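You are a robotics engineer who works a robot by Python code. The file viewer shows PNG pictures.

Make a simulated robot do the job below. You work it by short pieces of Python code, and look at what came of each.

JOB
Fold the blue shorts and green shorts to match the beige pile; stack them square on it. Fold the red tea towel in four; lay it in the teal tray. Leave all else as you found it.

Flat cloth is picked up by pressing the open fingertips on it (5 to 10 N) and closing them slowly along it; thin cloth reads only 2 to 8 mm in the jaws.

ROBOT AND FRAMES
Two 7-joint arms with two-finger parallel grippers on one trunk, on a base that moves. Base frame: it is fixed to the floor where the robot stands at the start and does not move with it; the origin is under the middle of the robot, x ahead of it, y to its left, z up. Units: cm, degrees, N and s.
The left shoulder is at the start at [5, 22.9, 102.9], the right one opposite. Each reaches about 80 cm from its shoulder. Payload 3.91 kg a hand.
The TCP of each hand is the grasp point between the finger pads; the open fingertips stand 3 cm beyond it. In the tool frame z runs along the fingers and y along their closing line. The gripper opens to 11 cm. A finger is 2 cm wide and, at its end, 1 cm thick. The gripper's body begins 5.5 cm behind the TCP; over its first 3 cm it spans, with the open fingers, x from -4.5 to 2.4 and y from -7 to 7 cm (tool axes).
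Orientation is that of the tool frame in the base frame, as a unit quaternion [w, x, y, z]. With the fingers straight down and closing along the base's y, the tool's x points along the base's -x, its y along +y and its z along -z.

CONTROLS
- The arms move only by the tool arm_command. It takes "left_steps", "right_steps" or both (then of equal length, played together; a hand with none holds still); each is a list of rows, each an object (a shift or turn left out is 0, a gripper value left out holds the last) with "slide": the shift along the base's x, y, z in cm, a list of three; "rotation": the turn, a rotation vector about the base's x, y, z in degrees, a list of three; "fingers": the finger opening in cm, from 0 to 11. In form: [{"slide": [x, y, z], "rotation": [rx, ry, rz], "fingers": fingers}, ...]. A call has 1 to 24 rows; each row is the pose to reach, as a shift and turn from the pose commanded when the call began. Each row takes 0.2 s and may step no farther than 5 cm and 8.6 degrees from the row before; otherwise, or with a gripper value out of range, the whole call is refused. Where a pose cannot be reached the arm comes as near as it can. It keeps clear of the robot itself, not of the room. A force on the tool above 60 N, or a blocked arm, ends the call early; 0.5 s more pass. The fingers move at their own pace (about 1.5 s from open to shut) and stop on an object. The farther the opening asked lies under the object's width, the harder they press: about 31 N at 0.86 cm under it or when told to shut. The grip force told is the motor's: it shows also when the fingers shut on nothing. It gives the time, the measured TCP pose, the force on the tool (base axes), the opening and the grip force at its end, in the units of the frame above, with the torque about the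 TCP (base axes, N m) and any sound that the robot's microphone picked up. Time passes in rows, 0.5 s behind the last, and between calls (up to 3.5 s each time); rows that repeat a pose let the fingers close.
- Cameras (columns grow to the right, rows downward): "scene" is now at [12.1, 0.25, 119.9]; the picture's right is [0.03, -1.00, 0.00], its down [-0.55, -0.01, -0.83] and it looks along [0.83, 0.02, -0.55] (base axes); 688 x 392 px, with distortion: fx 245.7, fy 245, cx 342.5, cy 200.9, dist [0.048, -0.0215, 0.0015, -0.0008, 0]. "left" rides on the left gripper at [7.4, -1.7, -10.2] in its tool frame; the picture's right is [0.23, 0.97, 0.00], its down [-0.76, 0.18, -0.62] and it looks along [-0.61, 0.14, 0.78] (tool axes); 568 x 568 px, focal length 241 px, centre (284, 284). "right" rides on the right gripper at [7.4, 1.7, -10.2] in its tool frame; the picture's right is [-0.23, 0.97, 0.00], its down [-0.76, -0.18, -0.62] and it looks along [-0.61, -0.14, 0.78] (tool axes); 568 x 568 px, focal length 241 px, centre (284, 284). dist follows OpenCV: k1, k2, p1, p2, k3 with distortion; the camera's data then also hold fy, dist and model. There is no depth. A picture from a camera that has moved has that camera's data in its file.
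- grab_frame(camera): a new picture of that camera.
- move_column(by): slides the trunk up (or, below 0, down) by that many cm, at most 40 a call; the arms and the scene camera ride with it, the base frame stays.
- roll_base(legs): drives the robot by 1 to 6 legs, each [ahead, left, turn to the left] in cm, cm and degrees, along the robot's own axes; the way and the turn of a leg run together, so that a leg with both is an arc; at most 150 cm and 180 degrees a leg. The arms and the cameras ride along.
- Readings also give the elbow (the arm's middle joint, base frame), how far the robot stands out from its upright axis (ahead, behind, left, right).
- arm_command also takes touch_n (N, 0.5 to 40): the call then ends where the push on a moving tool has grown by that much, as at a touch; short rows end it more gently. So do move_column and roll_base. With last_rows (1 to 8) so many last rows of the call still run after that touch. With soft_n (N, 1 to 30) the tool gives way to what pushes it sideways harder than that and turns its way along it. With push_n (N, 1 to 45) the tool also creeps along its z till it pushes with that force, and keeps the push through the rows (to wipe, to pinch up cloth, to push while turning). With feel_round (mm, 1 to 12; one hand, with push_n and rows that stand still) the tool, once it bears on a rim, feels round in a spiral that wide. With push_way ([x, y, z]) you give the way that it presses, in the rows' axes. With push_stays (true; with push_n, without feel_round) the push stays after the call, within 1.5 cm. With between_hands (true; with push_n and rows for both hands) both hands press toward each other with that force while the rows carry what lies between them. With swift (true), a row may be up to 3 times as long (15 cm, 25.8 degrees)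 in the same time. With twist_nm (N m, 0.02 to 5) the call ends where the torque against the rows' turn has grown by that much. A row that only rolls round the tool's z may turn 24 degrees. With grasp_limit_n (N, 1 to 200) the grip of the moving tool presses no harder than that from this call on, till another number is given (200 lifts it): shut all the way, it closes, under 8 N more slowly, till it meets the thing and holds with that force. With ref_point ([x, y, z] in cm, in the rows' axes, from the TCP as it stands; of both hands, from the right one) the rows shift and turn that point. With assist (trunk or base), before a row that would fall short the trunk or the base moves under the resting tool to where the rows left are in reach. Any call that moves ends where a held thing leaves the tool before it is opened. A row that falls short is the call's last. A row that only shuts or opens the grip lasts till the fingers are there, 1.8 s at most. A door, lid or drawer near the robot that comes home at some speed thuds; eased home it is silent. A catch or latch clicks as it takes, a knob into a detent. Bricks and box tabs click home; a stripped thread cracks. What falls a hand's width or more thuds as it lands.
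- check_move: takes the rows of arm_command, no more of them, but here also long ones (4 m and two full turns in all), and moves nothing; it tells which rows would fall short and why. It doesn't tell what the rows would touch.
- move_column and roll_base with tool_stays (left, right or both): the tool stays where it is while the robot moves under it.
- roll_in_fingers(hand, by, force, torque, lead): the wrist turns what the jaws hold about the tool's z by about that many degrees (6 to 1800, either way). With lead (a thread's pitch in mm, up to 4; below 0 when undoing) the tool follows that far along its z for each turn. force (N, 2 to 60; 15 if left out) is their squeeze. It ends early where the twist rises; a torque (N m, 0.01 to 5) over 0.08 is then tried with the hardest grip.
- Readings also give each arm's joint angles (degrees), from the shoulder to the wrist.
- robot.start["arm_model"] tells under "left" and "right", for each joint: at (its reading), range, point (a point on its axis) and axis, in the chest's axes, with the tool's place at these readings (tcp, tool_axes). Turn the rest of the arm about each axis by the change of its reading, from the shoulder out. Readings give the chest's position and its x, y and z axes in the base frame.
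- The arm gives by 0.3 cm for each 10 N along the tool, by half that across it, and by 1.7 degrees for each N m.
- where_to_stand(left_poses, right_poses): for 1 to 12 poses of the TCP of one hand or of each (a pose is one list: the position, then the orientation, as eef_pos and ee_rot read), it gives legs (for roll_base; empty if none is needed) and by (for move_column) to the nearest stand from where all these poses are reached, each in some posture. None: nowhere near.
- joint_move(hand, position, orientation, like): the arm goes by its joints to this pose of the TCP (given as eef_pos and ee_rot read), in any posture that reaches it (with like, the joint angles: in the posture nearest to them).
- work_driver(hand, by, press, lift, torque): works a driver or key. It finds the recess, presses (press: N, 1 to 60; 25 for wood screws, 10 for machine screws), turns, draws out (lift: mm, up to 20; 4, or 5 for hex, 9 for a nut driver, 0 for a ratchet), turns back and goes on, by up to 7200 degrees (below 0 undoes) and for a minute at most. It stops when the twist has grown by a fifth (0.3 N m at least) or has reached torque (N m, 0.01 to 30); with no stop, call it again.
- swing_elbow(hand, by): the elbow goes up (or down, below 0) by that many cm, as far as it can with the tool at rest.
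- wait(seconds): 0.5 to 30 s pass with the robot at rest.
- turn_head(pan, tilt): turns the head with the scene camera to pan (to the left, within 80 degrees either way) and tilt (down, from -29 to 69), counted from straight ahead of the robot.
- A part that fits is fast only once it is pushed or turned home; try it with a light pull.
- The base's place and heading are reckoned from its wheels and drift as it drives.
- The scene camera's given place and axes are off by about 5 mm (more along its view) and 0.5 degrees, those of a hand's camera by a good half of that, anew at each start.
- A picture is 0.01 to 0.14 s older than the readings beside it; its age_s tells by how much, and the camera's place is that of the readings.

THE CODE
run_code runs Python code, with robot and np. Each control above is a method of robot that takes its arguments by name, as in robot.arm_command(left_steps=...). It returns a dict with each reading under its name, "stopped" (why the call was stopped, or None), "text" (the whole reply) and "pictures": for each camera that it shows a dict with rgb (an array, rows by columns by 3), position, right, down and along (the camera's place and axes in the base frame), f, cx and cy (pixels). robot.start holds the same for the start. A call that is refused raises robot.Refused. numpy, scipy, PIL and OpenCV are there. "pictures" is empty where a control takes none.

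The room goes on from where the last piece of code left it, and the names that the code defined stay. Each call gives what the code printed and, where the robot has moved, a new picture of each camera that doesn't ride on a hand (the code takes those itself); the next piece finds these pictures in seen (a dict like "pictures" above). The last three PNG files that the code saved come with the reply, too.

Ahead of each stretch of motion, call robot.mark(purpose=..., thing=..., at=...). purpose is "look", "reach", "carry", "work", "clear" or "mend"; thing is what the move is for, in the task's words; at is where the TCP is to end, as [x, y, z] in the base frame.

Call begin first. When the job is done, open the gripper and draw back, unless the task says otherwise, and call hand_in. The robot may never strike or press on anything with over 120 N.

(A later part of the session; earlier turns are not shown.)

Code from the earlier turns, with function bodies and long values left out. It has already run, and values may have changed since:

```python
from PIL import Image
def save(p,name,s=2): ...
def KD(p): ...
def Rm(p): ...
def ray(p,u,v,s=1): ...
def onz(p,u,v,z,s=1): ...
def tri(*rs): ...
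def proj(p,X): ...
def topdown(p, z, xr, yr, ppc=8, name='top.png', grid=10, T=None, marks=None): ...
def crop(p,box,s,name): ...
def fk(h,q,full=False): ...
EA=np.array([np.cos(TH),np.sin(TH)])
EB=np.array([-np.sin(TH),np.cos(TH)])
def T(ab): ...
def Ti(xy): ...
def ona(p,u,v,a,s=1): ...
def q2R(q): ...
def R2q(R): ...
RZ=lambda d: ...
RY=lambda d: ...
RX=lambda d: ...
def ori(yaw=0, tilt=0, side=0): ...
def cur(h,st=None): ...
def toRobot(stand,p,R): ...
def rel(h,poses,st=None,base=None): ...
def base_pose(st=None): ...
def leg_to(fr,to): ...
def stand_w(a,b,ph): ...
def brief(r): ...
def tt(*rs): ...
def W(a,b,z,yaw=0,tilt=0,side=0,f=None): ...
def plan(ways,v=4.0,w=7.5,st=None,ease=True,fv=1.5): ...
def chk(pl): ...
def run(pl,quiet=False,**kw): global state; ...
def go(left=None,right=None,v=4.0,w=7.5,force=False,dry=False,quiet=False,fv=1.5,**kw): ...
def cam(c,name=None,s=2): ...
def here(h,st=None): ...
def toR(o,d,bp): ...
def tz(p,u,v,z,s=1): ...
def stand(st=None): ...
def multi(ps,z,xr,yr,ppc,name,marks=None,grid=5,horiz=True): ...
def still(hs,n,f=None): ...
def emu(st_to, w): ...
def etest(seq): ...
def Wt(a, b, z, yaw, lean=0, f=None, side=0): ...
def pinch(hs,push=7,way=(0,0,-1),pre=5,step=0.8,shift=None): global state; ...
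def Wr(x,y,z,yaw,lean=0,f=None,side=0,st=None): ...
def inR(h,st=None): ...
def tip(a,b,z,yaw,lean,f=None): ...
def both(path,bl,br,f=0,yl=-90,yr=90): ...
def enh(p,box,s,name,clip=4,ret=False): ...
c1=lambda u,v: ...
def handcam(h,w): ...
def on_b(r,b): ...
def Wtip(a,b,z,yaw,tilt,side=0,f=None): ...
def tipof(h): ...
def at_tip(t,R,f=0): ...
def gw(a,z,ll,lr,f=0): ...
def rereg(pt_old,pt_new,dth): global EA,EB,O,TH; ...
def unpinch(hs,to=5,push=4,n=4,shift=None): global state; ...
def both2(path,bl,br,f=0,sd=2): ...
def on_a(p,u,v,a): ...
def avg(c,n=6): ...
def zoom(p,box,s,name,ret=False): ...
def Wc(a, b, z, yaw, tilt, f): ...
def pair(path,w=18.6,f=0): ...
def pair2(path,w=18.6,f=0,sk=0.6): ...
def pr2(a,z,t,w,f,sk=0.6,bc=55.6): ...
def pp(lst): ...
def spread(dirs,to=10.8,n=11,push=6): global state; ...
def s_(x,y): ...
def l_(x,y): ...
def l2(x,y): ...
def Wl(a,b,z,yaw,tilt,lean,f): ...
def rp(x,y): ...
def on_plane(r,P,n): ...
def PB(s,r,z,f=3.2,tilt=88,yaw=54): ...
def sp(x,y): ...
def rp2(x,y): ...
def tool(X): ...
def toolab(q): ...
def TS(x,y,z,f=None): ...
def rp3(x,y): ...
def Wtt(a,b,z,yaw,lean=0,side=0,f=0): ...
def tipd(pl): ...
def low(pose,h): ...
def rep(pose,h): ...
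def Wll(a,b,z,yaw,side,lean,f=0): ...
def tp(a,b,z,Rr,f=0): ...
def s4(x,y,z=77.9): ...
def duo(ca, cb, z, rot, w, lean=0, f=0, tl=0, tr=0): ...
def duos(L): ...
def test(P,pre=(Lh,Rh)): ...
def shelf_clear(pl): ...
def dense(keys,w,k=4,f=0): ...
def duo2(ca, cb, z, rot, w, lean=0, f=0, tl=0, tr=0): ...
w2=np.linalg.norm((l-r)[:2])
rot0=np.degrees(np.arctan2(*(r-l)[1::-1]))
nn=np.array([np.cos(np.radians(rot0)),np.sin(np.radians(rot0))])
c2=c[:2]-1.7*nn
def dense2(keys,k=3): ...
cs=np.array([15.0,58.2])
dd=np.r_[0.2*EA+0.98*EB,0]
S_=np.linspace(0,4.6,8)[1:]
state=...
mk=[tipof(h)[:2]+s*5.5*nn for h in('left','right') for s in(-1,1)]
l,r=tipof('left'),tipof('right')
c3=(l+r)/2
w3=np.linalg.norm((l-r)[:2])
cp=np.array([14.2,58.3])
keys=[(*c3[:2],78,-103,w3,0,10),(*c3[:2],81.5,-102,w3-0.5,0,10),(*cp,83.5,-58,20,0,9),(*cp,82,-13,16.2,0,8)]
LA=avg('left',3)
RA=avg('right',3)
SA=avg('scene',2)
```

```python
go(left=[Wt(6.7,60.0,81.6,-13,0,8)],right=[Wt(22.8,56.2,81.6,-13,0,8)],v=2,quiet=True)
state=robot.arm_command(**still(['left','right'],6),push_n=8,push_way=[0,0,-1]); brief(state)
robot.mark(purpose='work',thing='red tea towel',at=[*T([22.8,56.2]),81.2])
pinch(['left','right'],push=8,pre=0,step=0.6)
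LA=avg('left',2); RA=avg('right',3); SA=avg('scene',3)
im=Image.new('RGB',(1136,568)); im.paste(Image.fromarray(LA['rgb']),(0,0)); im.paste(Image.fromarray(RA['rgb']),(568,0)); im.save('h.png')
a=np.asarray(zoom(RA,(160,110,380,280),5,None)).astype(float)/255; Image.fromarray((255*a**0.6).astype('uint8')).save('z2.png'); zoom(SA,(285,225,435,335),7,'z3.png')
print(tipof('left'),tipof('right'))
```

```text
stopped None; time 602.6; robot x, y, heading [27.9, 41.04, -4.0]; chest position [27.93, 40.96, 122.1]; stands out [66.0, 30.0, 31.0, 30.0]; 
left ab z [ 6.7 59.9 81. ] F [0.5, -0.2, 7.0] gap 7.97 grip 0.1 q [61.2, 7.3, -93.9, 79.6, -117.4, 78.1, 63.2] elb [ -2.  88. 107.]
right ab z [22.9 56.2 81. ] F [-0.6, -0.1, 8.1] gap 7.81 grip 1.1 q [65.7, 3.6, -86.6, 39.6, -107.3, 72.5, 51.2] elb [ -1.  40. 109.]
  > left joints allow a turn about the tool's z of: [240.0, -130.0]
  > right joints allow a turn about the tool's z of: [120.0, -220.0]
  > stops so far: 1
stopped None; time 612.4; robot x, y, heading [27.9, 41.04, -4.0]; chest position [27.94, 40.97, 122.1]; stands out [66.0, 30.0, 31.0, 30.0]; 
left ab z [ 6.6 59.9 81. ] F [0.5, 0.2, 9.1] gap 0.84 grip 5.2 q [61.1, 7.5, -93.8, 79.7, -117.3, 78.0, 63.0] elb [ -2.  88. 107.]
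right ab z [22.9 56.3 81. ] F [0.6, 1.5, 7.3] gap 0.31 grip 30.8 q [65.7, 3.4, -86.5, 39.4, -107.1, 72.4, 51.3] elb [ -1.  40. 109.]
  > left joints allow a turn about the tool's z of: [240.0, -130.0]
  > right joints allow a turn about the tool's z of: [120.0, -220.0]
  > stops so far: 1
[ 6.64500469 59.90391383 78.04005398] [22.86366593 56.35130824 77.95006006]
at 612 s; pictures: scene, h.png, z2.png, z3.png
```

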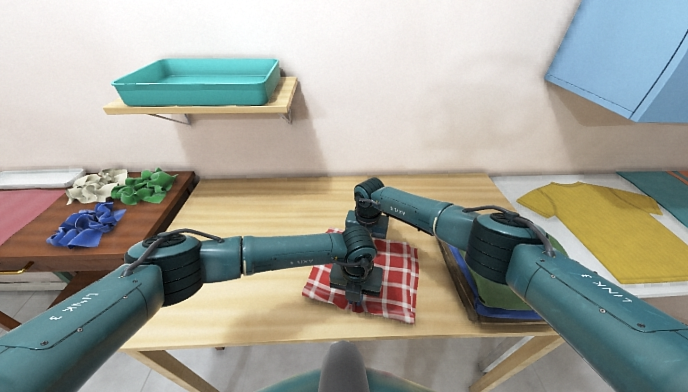

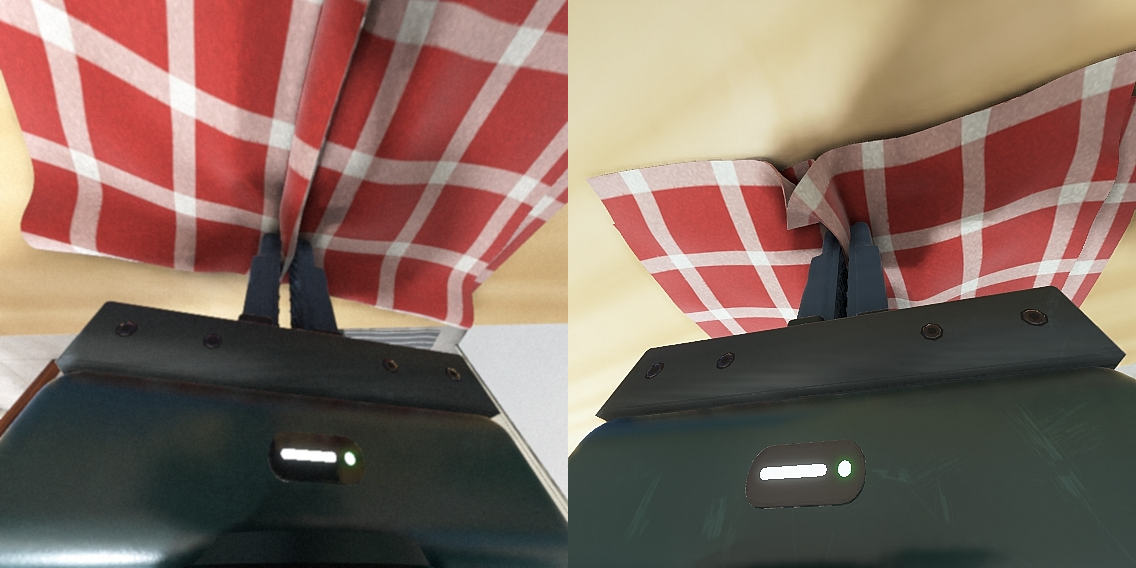

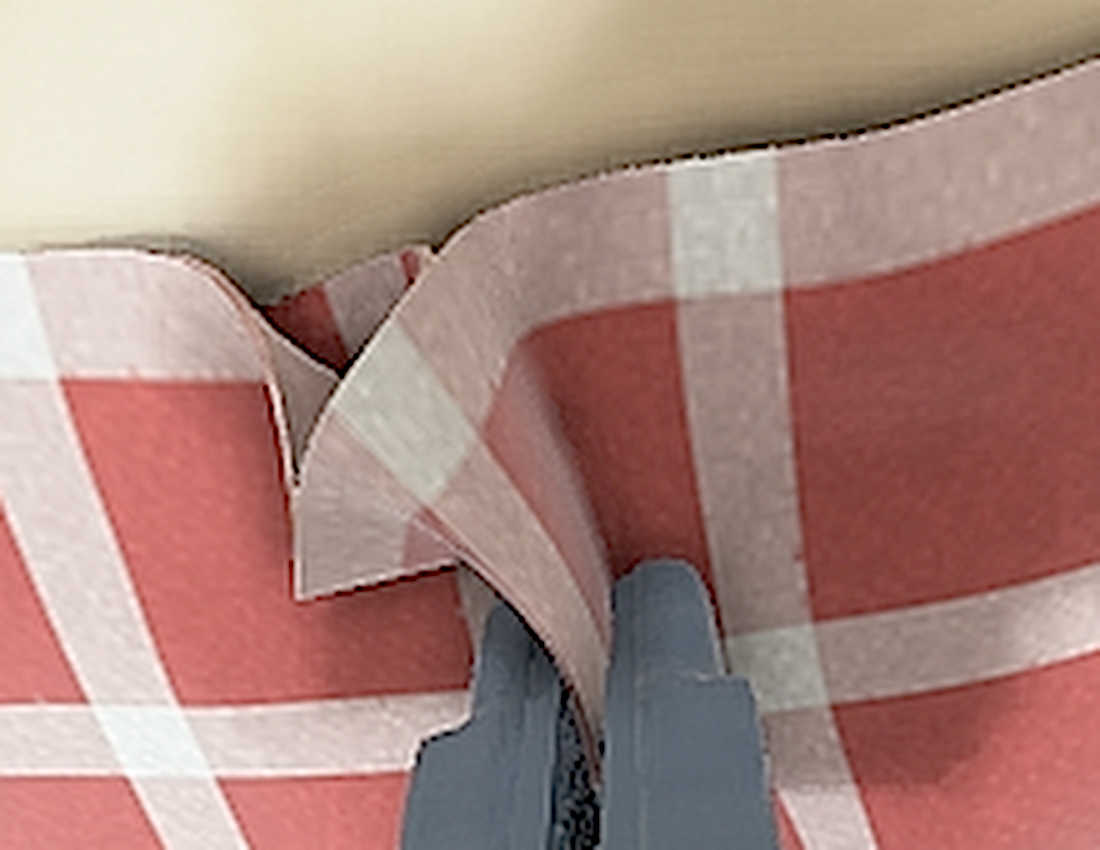

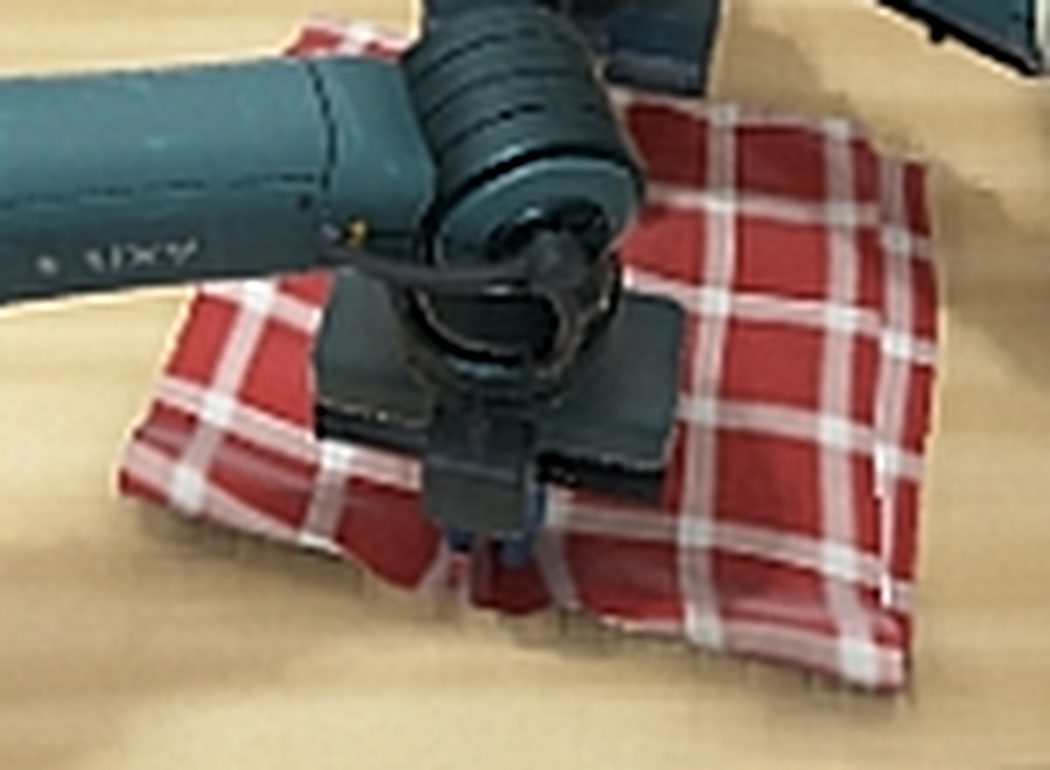

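```python
state=robot.arm_command(left_steps=[dict(slide=[0,0,0],fingers=f) for f in (1.3,0,0)],push_n=7,push_way=[0,0,-1],grasp_limit_n=200); brief(state)
LA=avg('left',3); zoom(LA,(180,120,400,320),4,'z2.png')
```

```text
stopped None; time 614.2; robot x, y, heading [27.9, 41.04, -4.0]; chest position [27.94, 40.97, 122.1]; stands out [66.0, 30.0, 31.0, 30.0]; 
left ab z [ 6.7 59.8 81.1] F [-0.9, -0.1, 7.8] gap 0.34 grip 31.1 q [61.1, 7.3, -93.6, 79.4, -116.8, 78.0, 62.5] elb [ -2.  88. 107.]
right ab z [22.9 56.3 81. ] F [0.3, 1.3, 7.2] gap 0.31 grip 31.2 q [65.7, 3.3, -86.5, 39.2, -107.1, 72.4, 51.2] elb [ -1.  40. 109.]
  > left joints allow a turn about the tool's z of: [240.0, -130.0]
  > stops so far: 1
at 614 s; pictures: scene, z2.png
```

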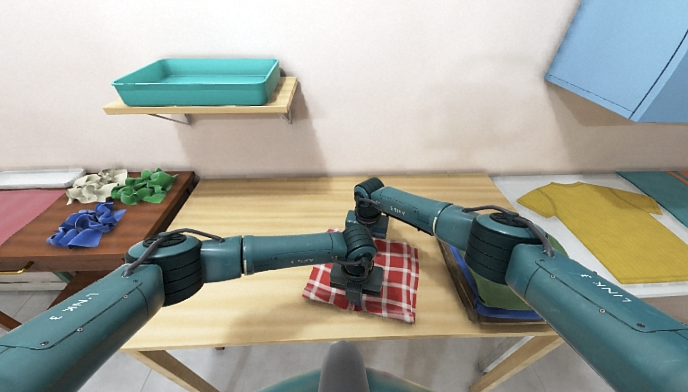

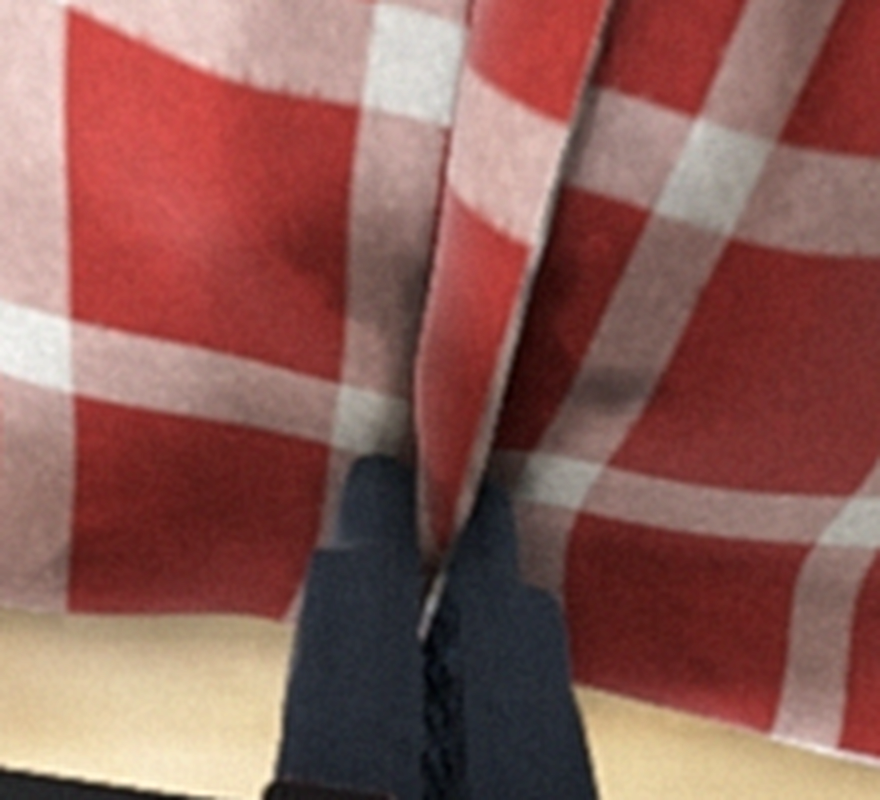

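```python
l,r=tipof('left'),tipof('right'); c=(l+r)/2; w2=np.linalg.norm((l-r)[:2]); rot0=np.degrees(np.arctan2(*(r-l)[1::-1])); print(c,w2,rot0)
go(**duos([duo2(c[0],c[1],85,rot0,w2)]),v=1.4)
LA=avg('left',2); RA=avg('right',3); SA=avg('scene',3)
im=Image.new('RGB',(1136,568)); im.paste(Image.fromarray(LA['rgb']),(0,0)); im.paste(Image.fromarray(RA['rgb']),(568,0)); im.save('h.png')
a=np.asarray(zoom(RA,(130,90,450,300),4,None)).astype(float)/255; Image.fromarray((255*a**0.6).astype('uint8')).save('z2.png'); zoom(SA,(285,225,435,335),7,'z3.png')
```

```text
[14.75095001 58.0710775  78.02510198] 16.574080594763938 -11.97388998365368
stopped None; time 616.0; robot x, y, heading [27.9, 41.04, -4.0]; chest position [28.05, 40.96, 122.11]; stands out [66.0, 30.0, 31.0, 32.0]; 
left ab z [ 6.7 59.9 87.7] F [0.3, 0.5, 0.7] gap 0.31 grip 30.2 q [66.8, 9.1, -90.1, 87.6, -113.1, 85.9, 67.7] elb [ -1.  89. 110.]
right ab z [22.8 56.1 87.6] F [0.3, -0.4, -0.2] gap 0.31 grip 30.6 q [71.4, 9.1, -85.7, 52.7, -105.9, 80.2, 56.3] elb [  0.  37. 112.]
  > left joints allow a turn about the tool's z of: [240.0, -130.0]
  > right joints allow a turn about the tool's z of: [120.0, -230.0]
  > stops so far: 1
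at 616 s; pictures: scene, h.png, z2.png, z3.png
```

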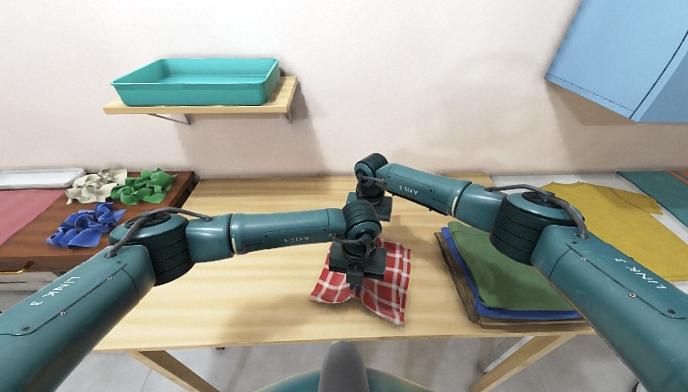

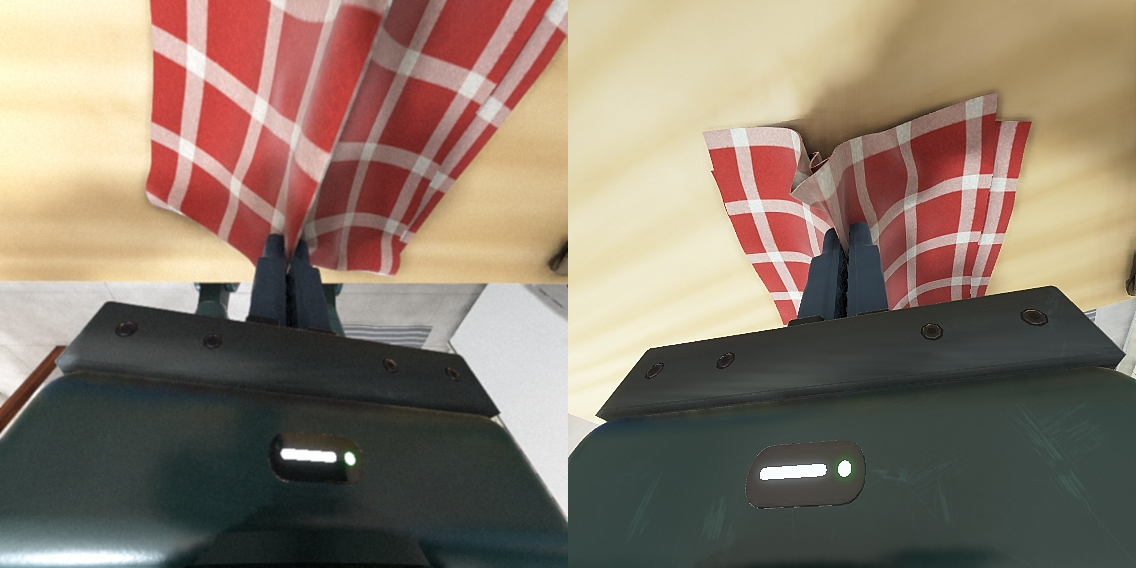

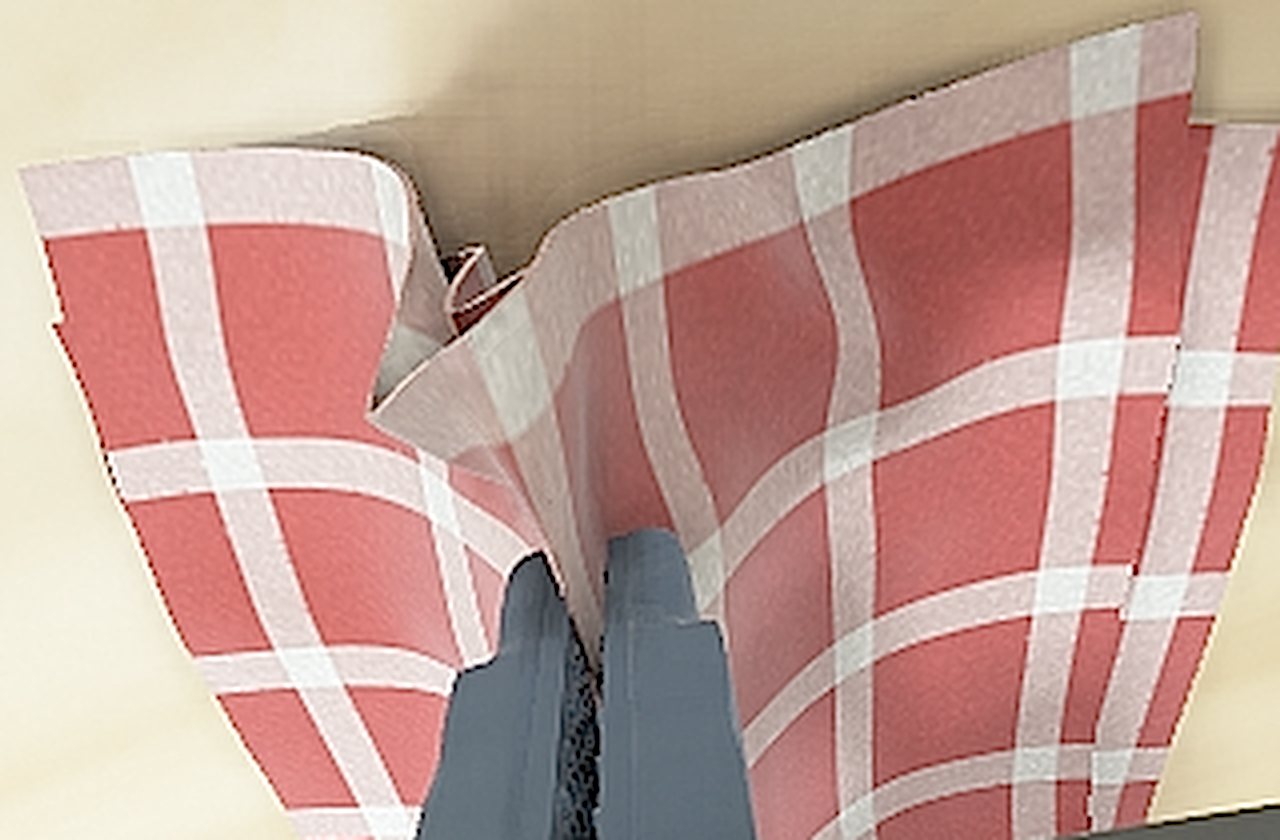

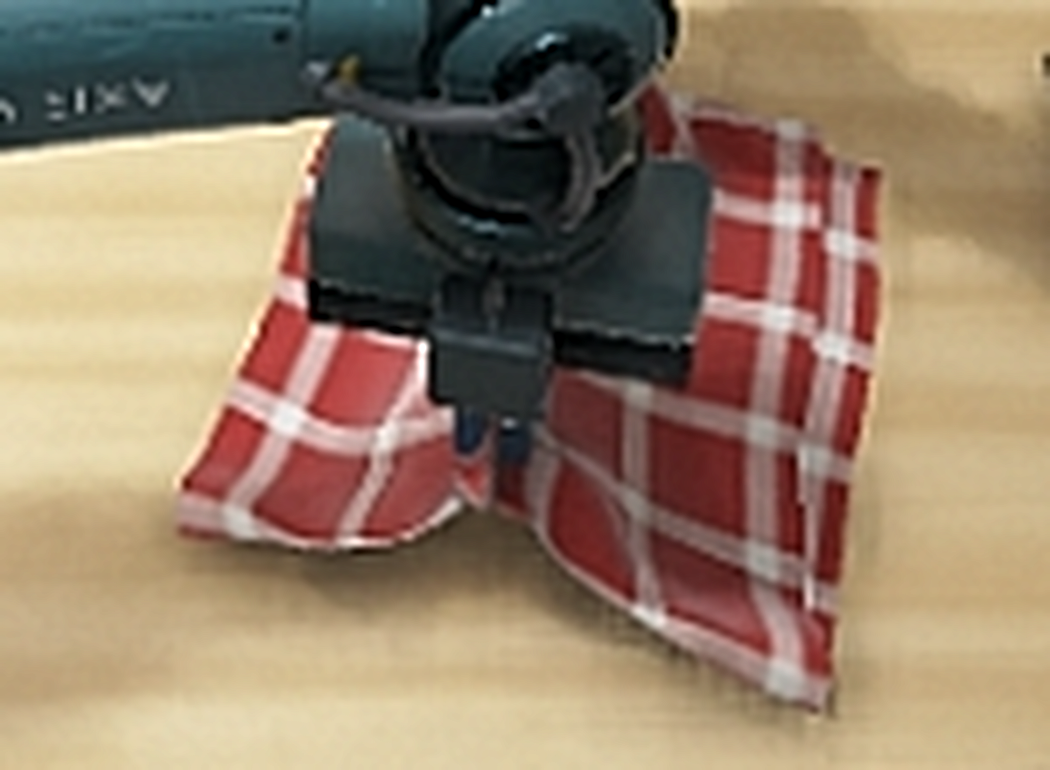

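```python
keys=[(*c[:2],85,rot0,w2,0,0),(c[0]+0.3,c[1],95,rot0-2,w2,0,0),(16,60,110,-48,w2,14,0),(18,63,131,-90,w2,38,0)]
pl=plan(duos(dense2(keys)),3.2,6); print(chk(pl),shelf_clear(pl))
robot.mark(purpose='carry',thing='red tea towel',at=[*T([16,55]),133])
go(**duos(dense2(keys)),v=3.2,w=6)
LA=avg('left',2); RA=avg('right',2); SA=avg('scene',3); save(SA,'s0.png',2)
im=Image.new('RGB',(1136,568)); im.paste(Image.fromarray(LA['rgb']),(0,0)); im.paste(Image.fromarray(RA['rgb']),(568,0)); im.save('h.png')
```

```text
every row is in reach 16.4
stopped None; time 620.4; robot x, y, heading [27.9, 41.04, -4.0]; chest position [28.06, 40.92, 122.01]; stands out [53.0, 30.0, 41.0, 41.0]; 
left ab z [ 16.1  71.3 133.3] F [0.2, 0.0, 1.3] gap 0.31 grip 31.1 q [123.2, 26.3, -83.4, 92.7, -94.1, 94.6, -24.0] elb [ -5.  98. 138.]
right ab z [ 16.2  54.8 133.3] F [0.6, 0.5, 0.3] gap 0.31 grip 31.1 q [114.8, 24.5, -72.2, 92.6, -101.8, 102.3, 154.6] elb [ -3.  29. 135.]
  > left joints allow a turn about the tool's z of: [140.0, -200.0]
  > right joints allow a turn about the tool's z of: [20.0, -320.0]
  > stops so far: 1
at 621 s; pictures: scene, s0.png, h.png
```

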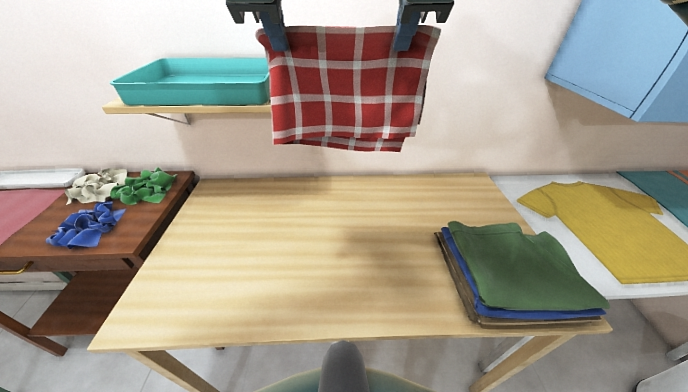

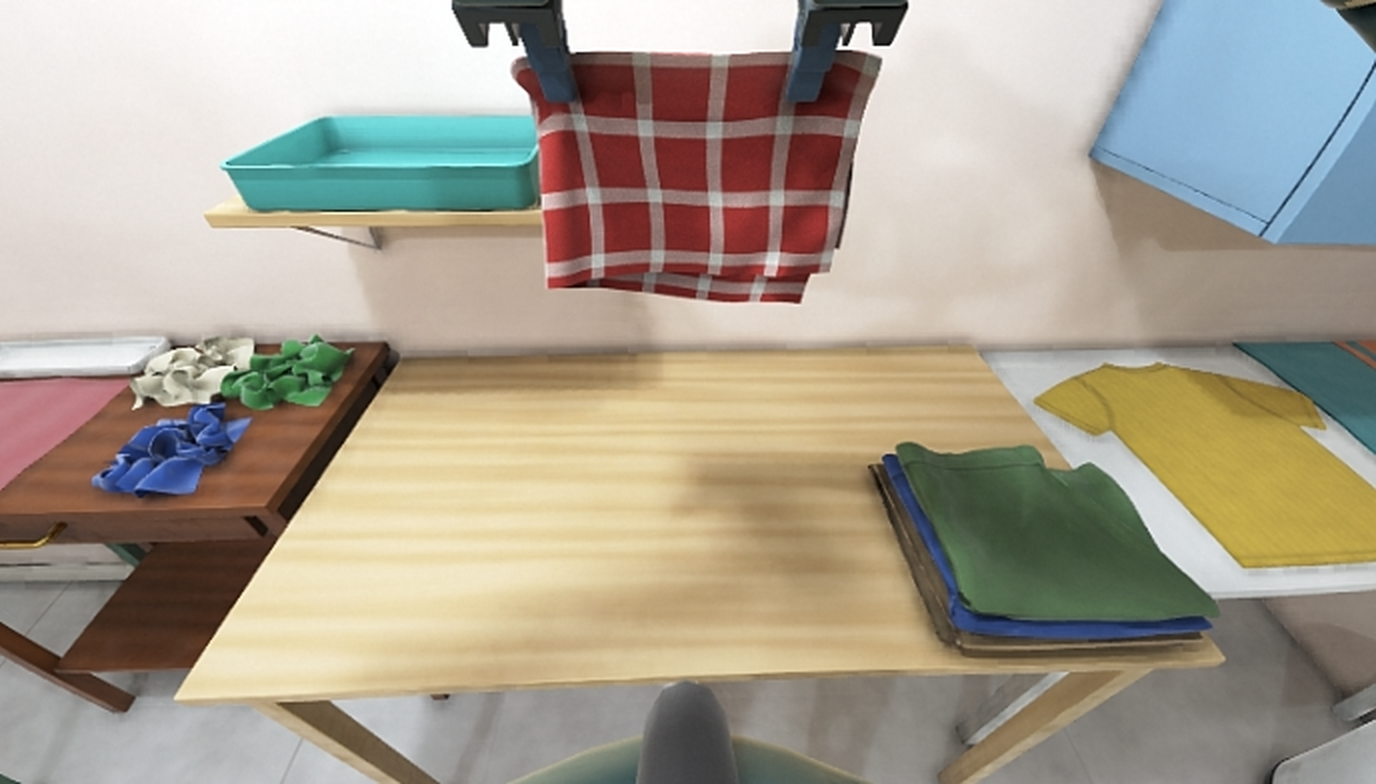

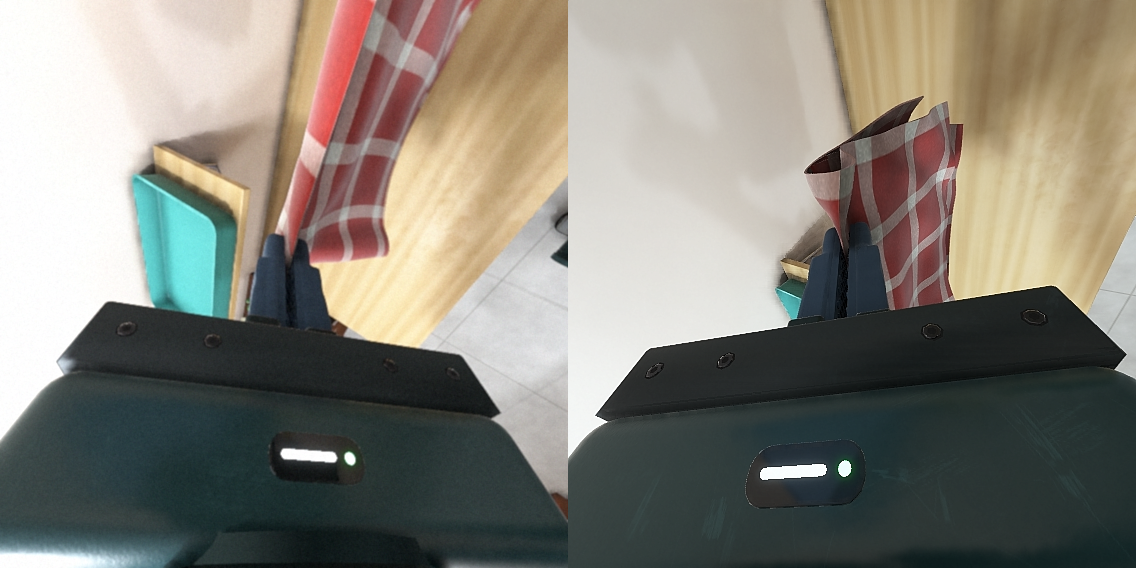

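```python
print(tipof('left'),tipof('right'))
for q in [(550,288),(802,302),(830,270),(690,297),(880,57),(514,62)]: print(q,on_a(SA,q[0]/2,q[1]/2,19.0))
for z in (120.2,121): print(z,[tz(SA,x/2,y/2,z) for x,y in[(221,165),(250,167),(520,168),(325,117),(530,116)]])
zoom(SA,(95,45,285,125),7,'z1.png'); zoom(LA,(120,130,270,330),5,'z2.png')
```

```text
[ 17.97227835  71.2906675  130.95504916] [ 18.06612514  54.78605834 130.98421104]
(550, 288) [ 19.   75.7 114.7]
(802, 302) [ 19.   51.7 113.2]
(830, 270) [ 19.   49.8 116.5]
(690, 297) [ 19.   62.5 113.8]
(880, 57) [ 19.   49.6 132.3]
(514, 62) [ 19.   74.7 132.1]
120.2 [array([ 35.6, 113.4]), array([ 34.9, 109.9]), array([35.5, 81.1]), array([ 56.9, 113.5]), array([58.8, 85.4])]
121 [array([ 32.9, 111.1]), array([ 32.3, 107.7]), array([32.8, 80.3]), array([ 53.3, 111.2]), array([55.1, 84.3])]
at 621 s; pictures: z1.png, z2.png
```

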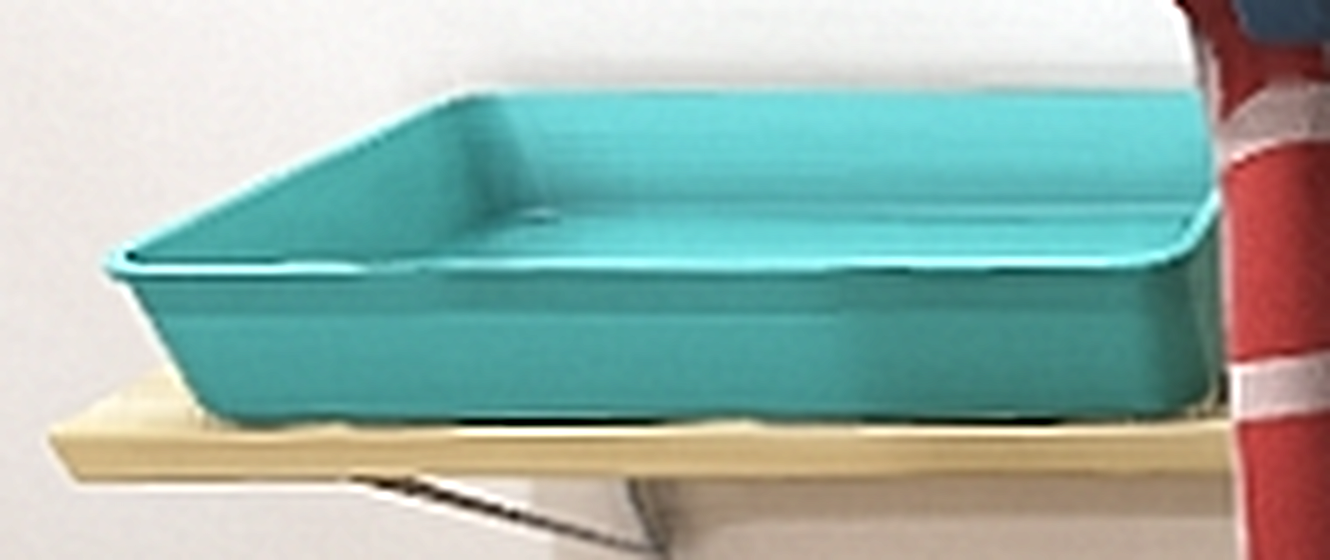

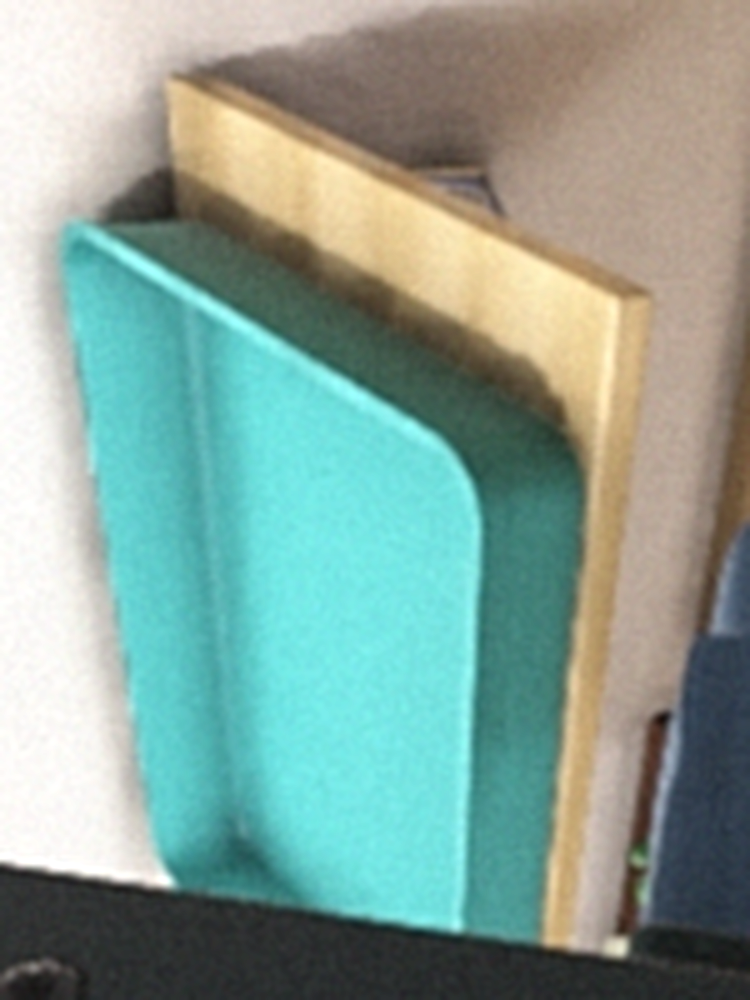

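```python
for a0,b0 in[(-27,92),(-26,93),(-25,93)]:
    da,db,dz=a0+34.2,b0-63,6.2
    for le in(55,65):
        P=[duo2(a-da,96.5-db,z-dz,-90,w2,l_) for a,z,l_ in[(40,139,45),(53,136,le),(54.5,130,le),(48,123,45),(42,117.5,25)]]
        D=duos(P); print(a0,b0,le,robot.check_move(**{h+'_steps':rel(h,D[h]) for h in D})['text'][:200])
```

```text
-27 92 55 right hand would fall short: row 2, 3 (row 2: the arm is stretched; short by 3.9 cm and 3.0 degrees; another posture of the arm reaches the last pose; with assist the robot looks for a place from whic
-27 92 65 every row is in reach
-26 93 55 right hand would fall short: row 2, 3 (row 2: the arm is stretched; short by 1.8 cm and 1.0 degrees; another posture of the arm reaches the last pose; with assist the robot looks for a place from whic
-26 93 65 every row is in reach
-25 93 55 every row is in reach
-25 93 65 every row is in reach
at 622 s; pictures: scene
```

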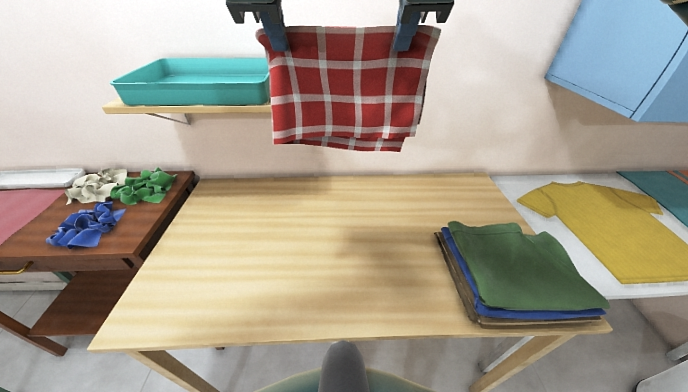

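```python
robot.mark(purpose='carry',thing='red tea towel',at=[*T([25,85]),139])
state=robot.move_column(by=6); brief(state)
state=robot.roll_base(legs=[leg_to(base_pose(),stand_w(-26,92.8,1.5))]); brief(state); print(stand(),tipof('left'),tipof('right'))
LA=avg('left',4); RA=avg('right',4); SA=avg('scene',4); save(SA,'s0.png',2)
im=Image.new('RGB',(1136,568)); im.paste(Image.fromarray(LA['rgb']),(0,0)); im.paste(Image.fromarray(RA['rgb']),(568,0)); im.save('h.png')
```

```text
stopped None; time 622.9; robot x, y, heading [27.9, 41.04, -4.0]; chest position [28.11, 40.95, 128.03]; stands out [53.0, 30.0, 41.0, 41.0]; 
left ab z [ 16.2  71.3 139.3] F [0.5, 0.2, 1.5] gap 0.31 grip 31.4 q [123.1, 26.3, -83.5, 92.8, -94.1, 94.6, -23.8] elb [ -5.  98. 144.]
right ab z [ 16.2  54.8 139.3] F [0.7, 0.6, 0.2] gap 0.31 grip 31.3 q [114.8, 24.6, -72.4, 92.7, -101.7, 102.1, 154.7] elb [ -3.  29. 141.]
  > stops so far: 1
stopped None; time 626.5; robot x, y, heading [38.59, 70.2, -2.3]; chest position [38.62, 70.25, 128.03]; stands out [53.0, 30.0, 41.0, 41.0]; 
left ab z [ 24.3 102.7 139.3] F [0.3, 0.2, 1.4] gap 0.31 grip 31.2 q [123.2, 26.3, -83.5, 92.7, -94.1, 94.7, -23.9] elb [  2. 129. 144.]
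right ab z [ 24.9  86.2 139.4] F [0.6, 0.3, 0.1] gap 0.31 grip 31.2 q [114.9, 24.5, -72.4, 92.7, -101.7, 102.1, 154.7] elb [  6.  60. 141.]
  > stops so far: 1
[-25.6106233   92.87197962   1.7       ] [ 26.15293931 102.76627935 136.92755225] [ 26.7315801   86.26914356 137.00253141]
at 627 s; pictures: scene, s0.png, h.png
```

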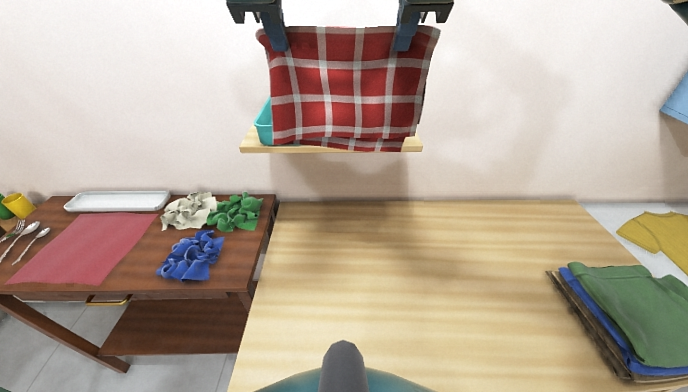

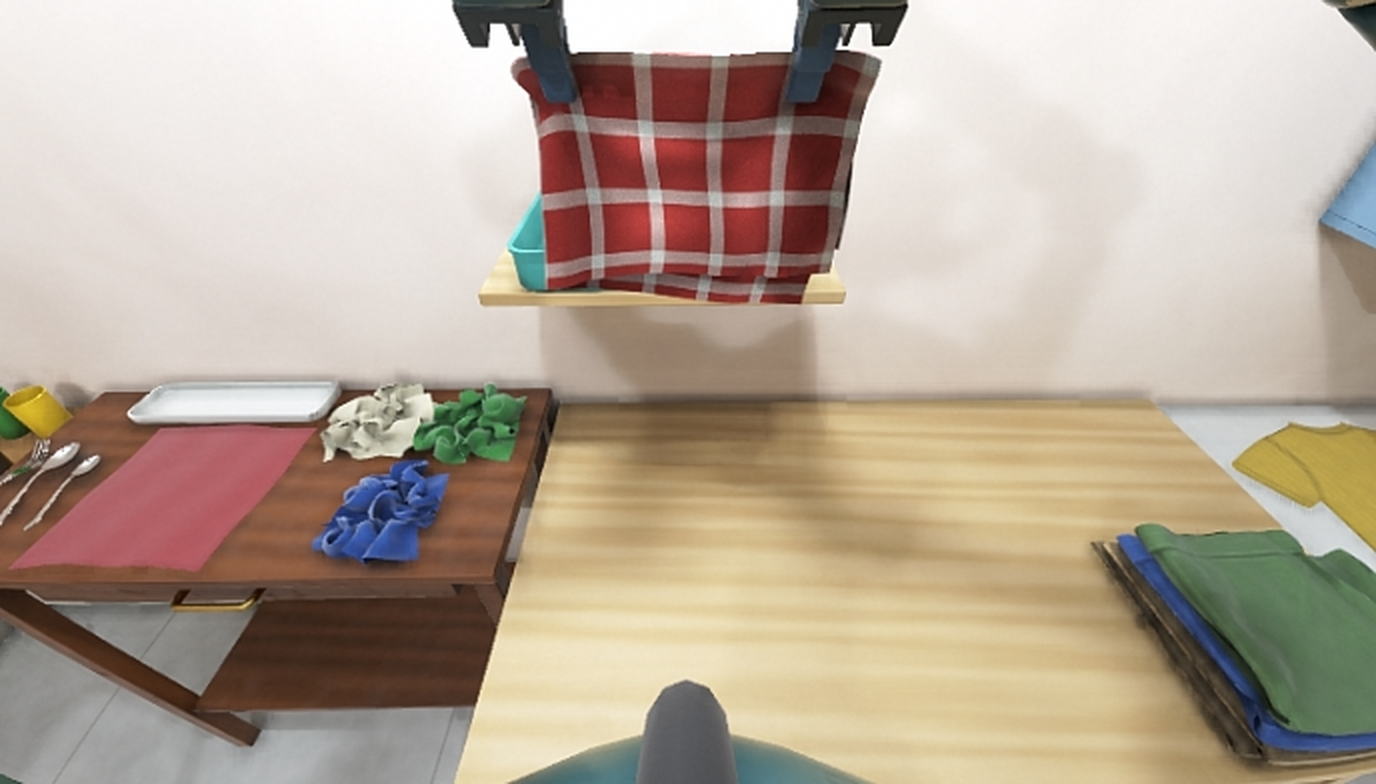

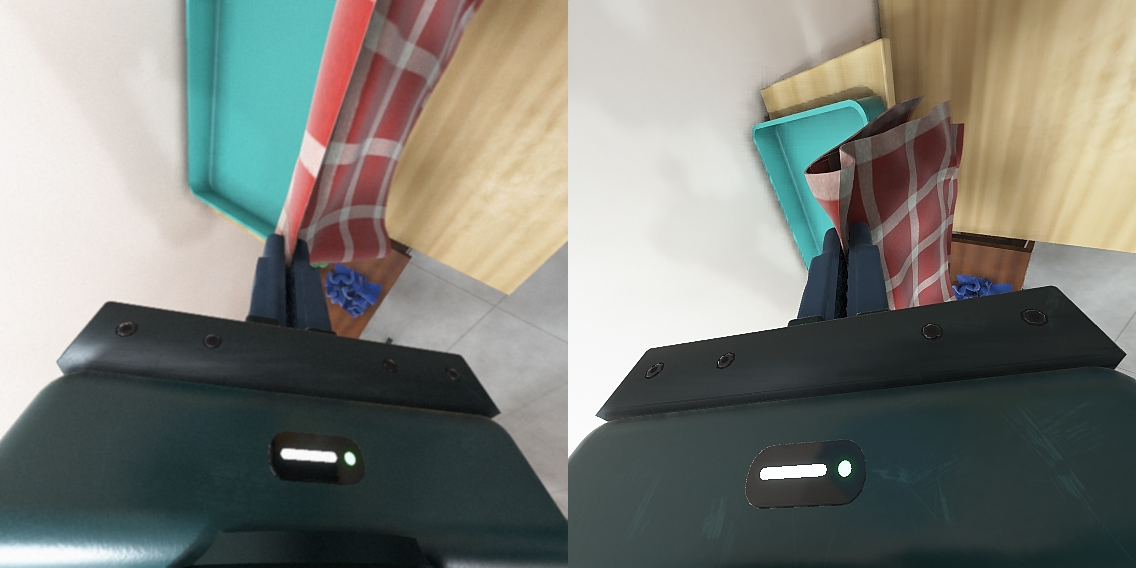

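```python
print('shelf FR top',tt(ray(SA,422.5,145.3),ray(RA,314,40)),'bottom',tt(ray(SA,422,151.3),ray(RA,322,38)))
print('shelf FL',tz(SA,479/2,293/2,114.6))
multi([RA],120.4,(28,64),(70,120),18,'z1.png',[],2); multi([LA],120.4,(28,64),(70,120),18,'z2.png',[],2)
# floor and rim lines
print('L rim far',[tz(LA,*q,120.4) for q in[(186,10),(188,100),(189,185)]],'L floor far',[tz(LA,*q,115) for q in[(220,10),(215,100),(210,188)]],'L floor left',tz(LA,270,224,115),'rim left',tz(LA,262,238,120.4))
print('R rim far',[tz(RA,*q,120.4) for q in[(185,135),(210,195),(240,265)]],'R floor far',[tz(RA,*q,115) for q in[(210,132),(232,185),(258,245)]],'R floor right',tz(RA,280,112,115),'rim right',tz(RA,240,110,120.4),'rim near',tz(RA,303,122,120.4))
zoom(RA,(170,20,400,290),4,'z3.png')
```

```text
shelf FR top (array([ 37.1,  76. , 115.2]), [0.37, 0.37]) bottom (array([ 36.9,  75.9, 113.7]), [0.32, 0.32])
shelf FL [ 36.4 118.6]
L rim far [array([59.6, 91.2]), array([ 59.2, 100.7]), array([ 58.8, 113.6])] L floor far [array([59.6, 89.6]), array([ 59.5, 100.1]), array([ 59.4, 115. ])] L floor left [ 42.8 114.7] rim left [ 39.9 114.5]
R rim far [array([59.9, 81.7]), array([59.6, 91.8]), array([ 58.8, 108.3])] R floor far [array([60.3, 82.5]), array([59.1, 91.9]), array([ 56.9, 105.7])] R floor right [43.4 81.4] rim right [45.4 80. ] rim near [36.  82.2]
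at 627 s; pictures: z1.png, z2.png, z3.png
```

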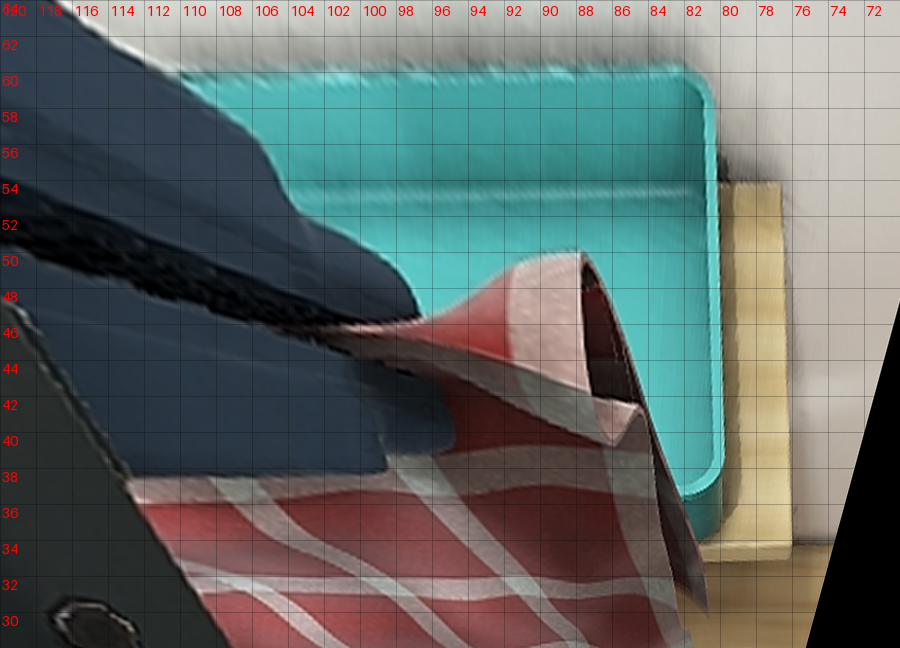

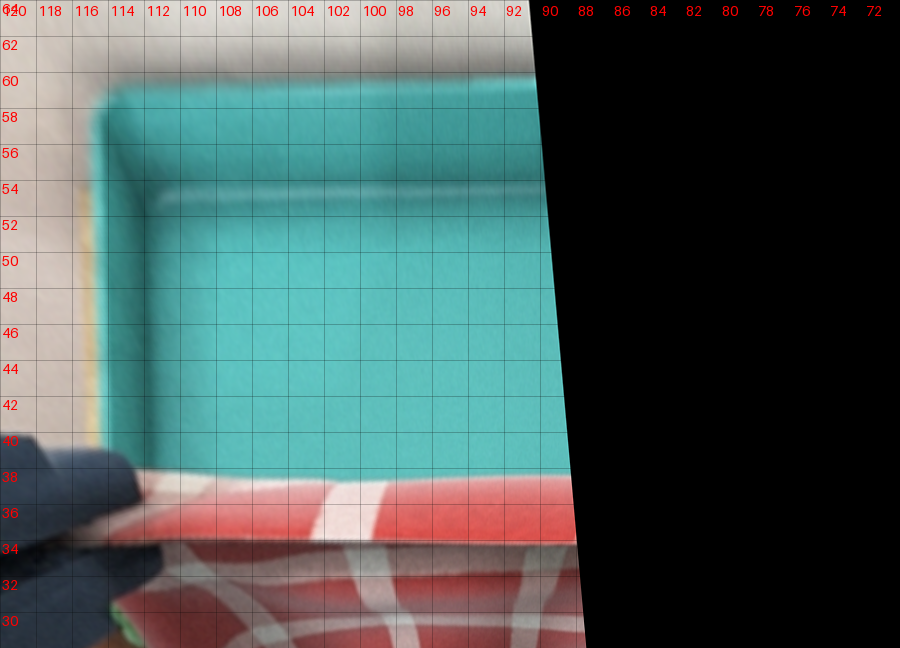

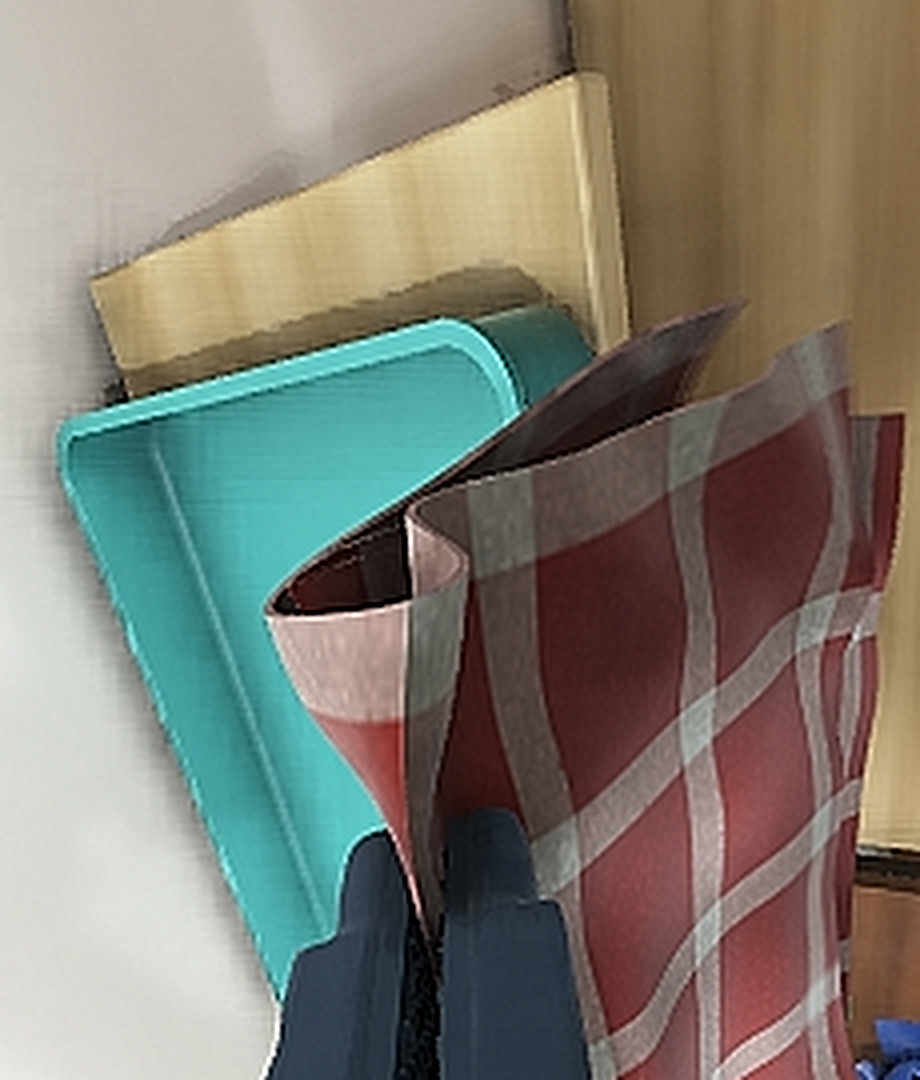

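```python
print('inner corner',tt(ray(SA,401,151),ray(RA,170+905/4,20+414/4)),'outer',tt(ray(SA,415,135.5),ray(RA,170+848/4,20+323/4)),'far layer',tt(ray(SA,419.5,124),ray(RA,170+748/4,20+299/4)))
l,r=tipof('left'),tipof('right'); c=(l+r)/2; rt=np.degrees(np.arctan2(*(r-l)[1::-1])); print(c,rt)
keys=[(c[0],c[1],137,rt,w2,38,0),(33,95.3,139.5,-88.5,w2,45,0),(47,96.5,139,-88.8,w2,57,0),(54.5,96.8,134.2,-88.8,w2,64,0)]
pl=plan(duos(dense2(keys)),2.6,5); print(chk(pl))
k2=[keys[-1],(55.3,96.8,131.3,-88.8,w2,64,0),(51.5,96.8,128,-88.8,w2,55,0),(46,96.8,122.5,-88.8,w2,38,0),(42.5,96.8,118,-88.8,w2,25,0)]
print(chk(plan(duos(dense2(keys)+dense2(k2)),2.6,5)))
```

```text
inner corner (array([ 26.1,  83.5, 120.1]), [0.17, 0.17]) outer (array([ 26.5,  81.4, 123. ]), [0.26, 0.26]) far layer (array([ 27.9,  80.6, 124.5]), [0.28, 0.28])
[ 26.4422597   94.51771145 136.96504183] -87.9911610293972
every row is in reach
every row is in reach
at 628 s; pictures: scene
```

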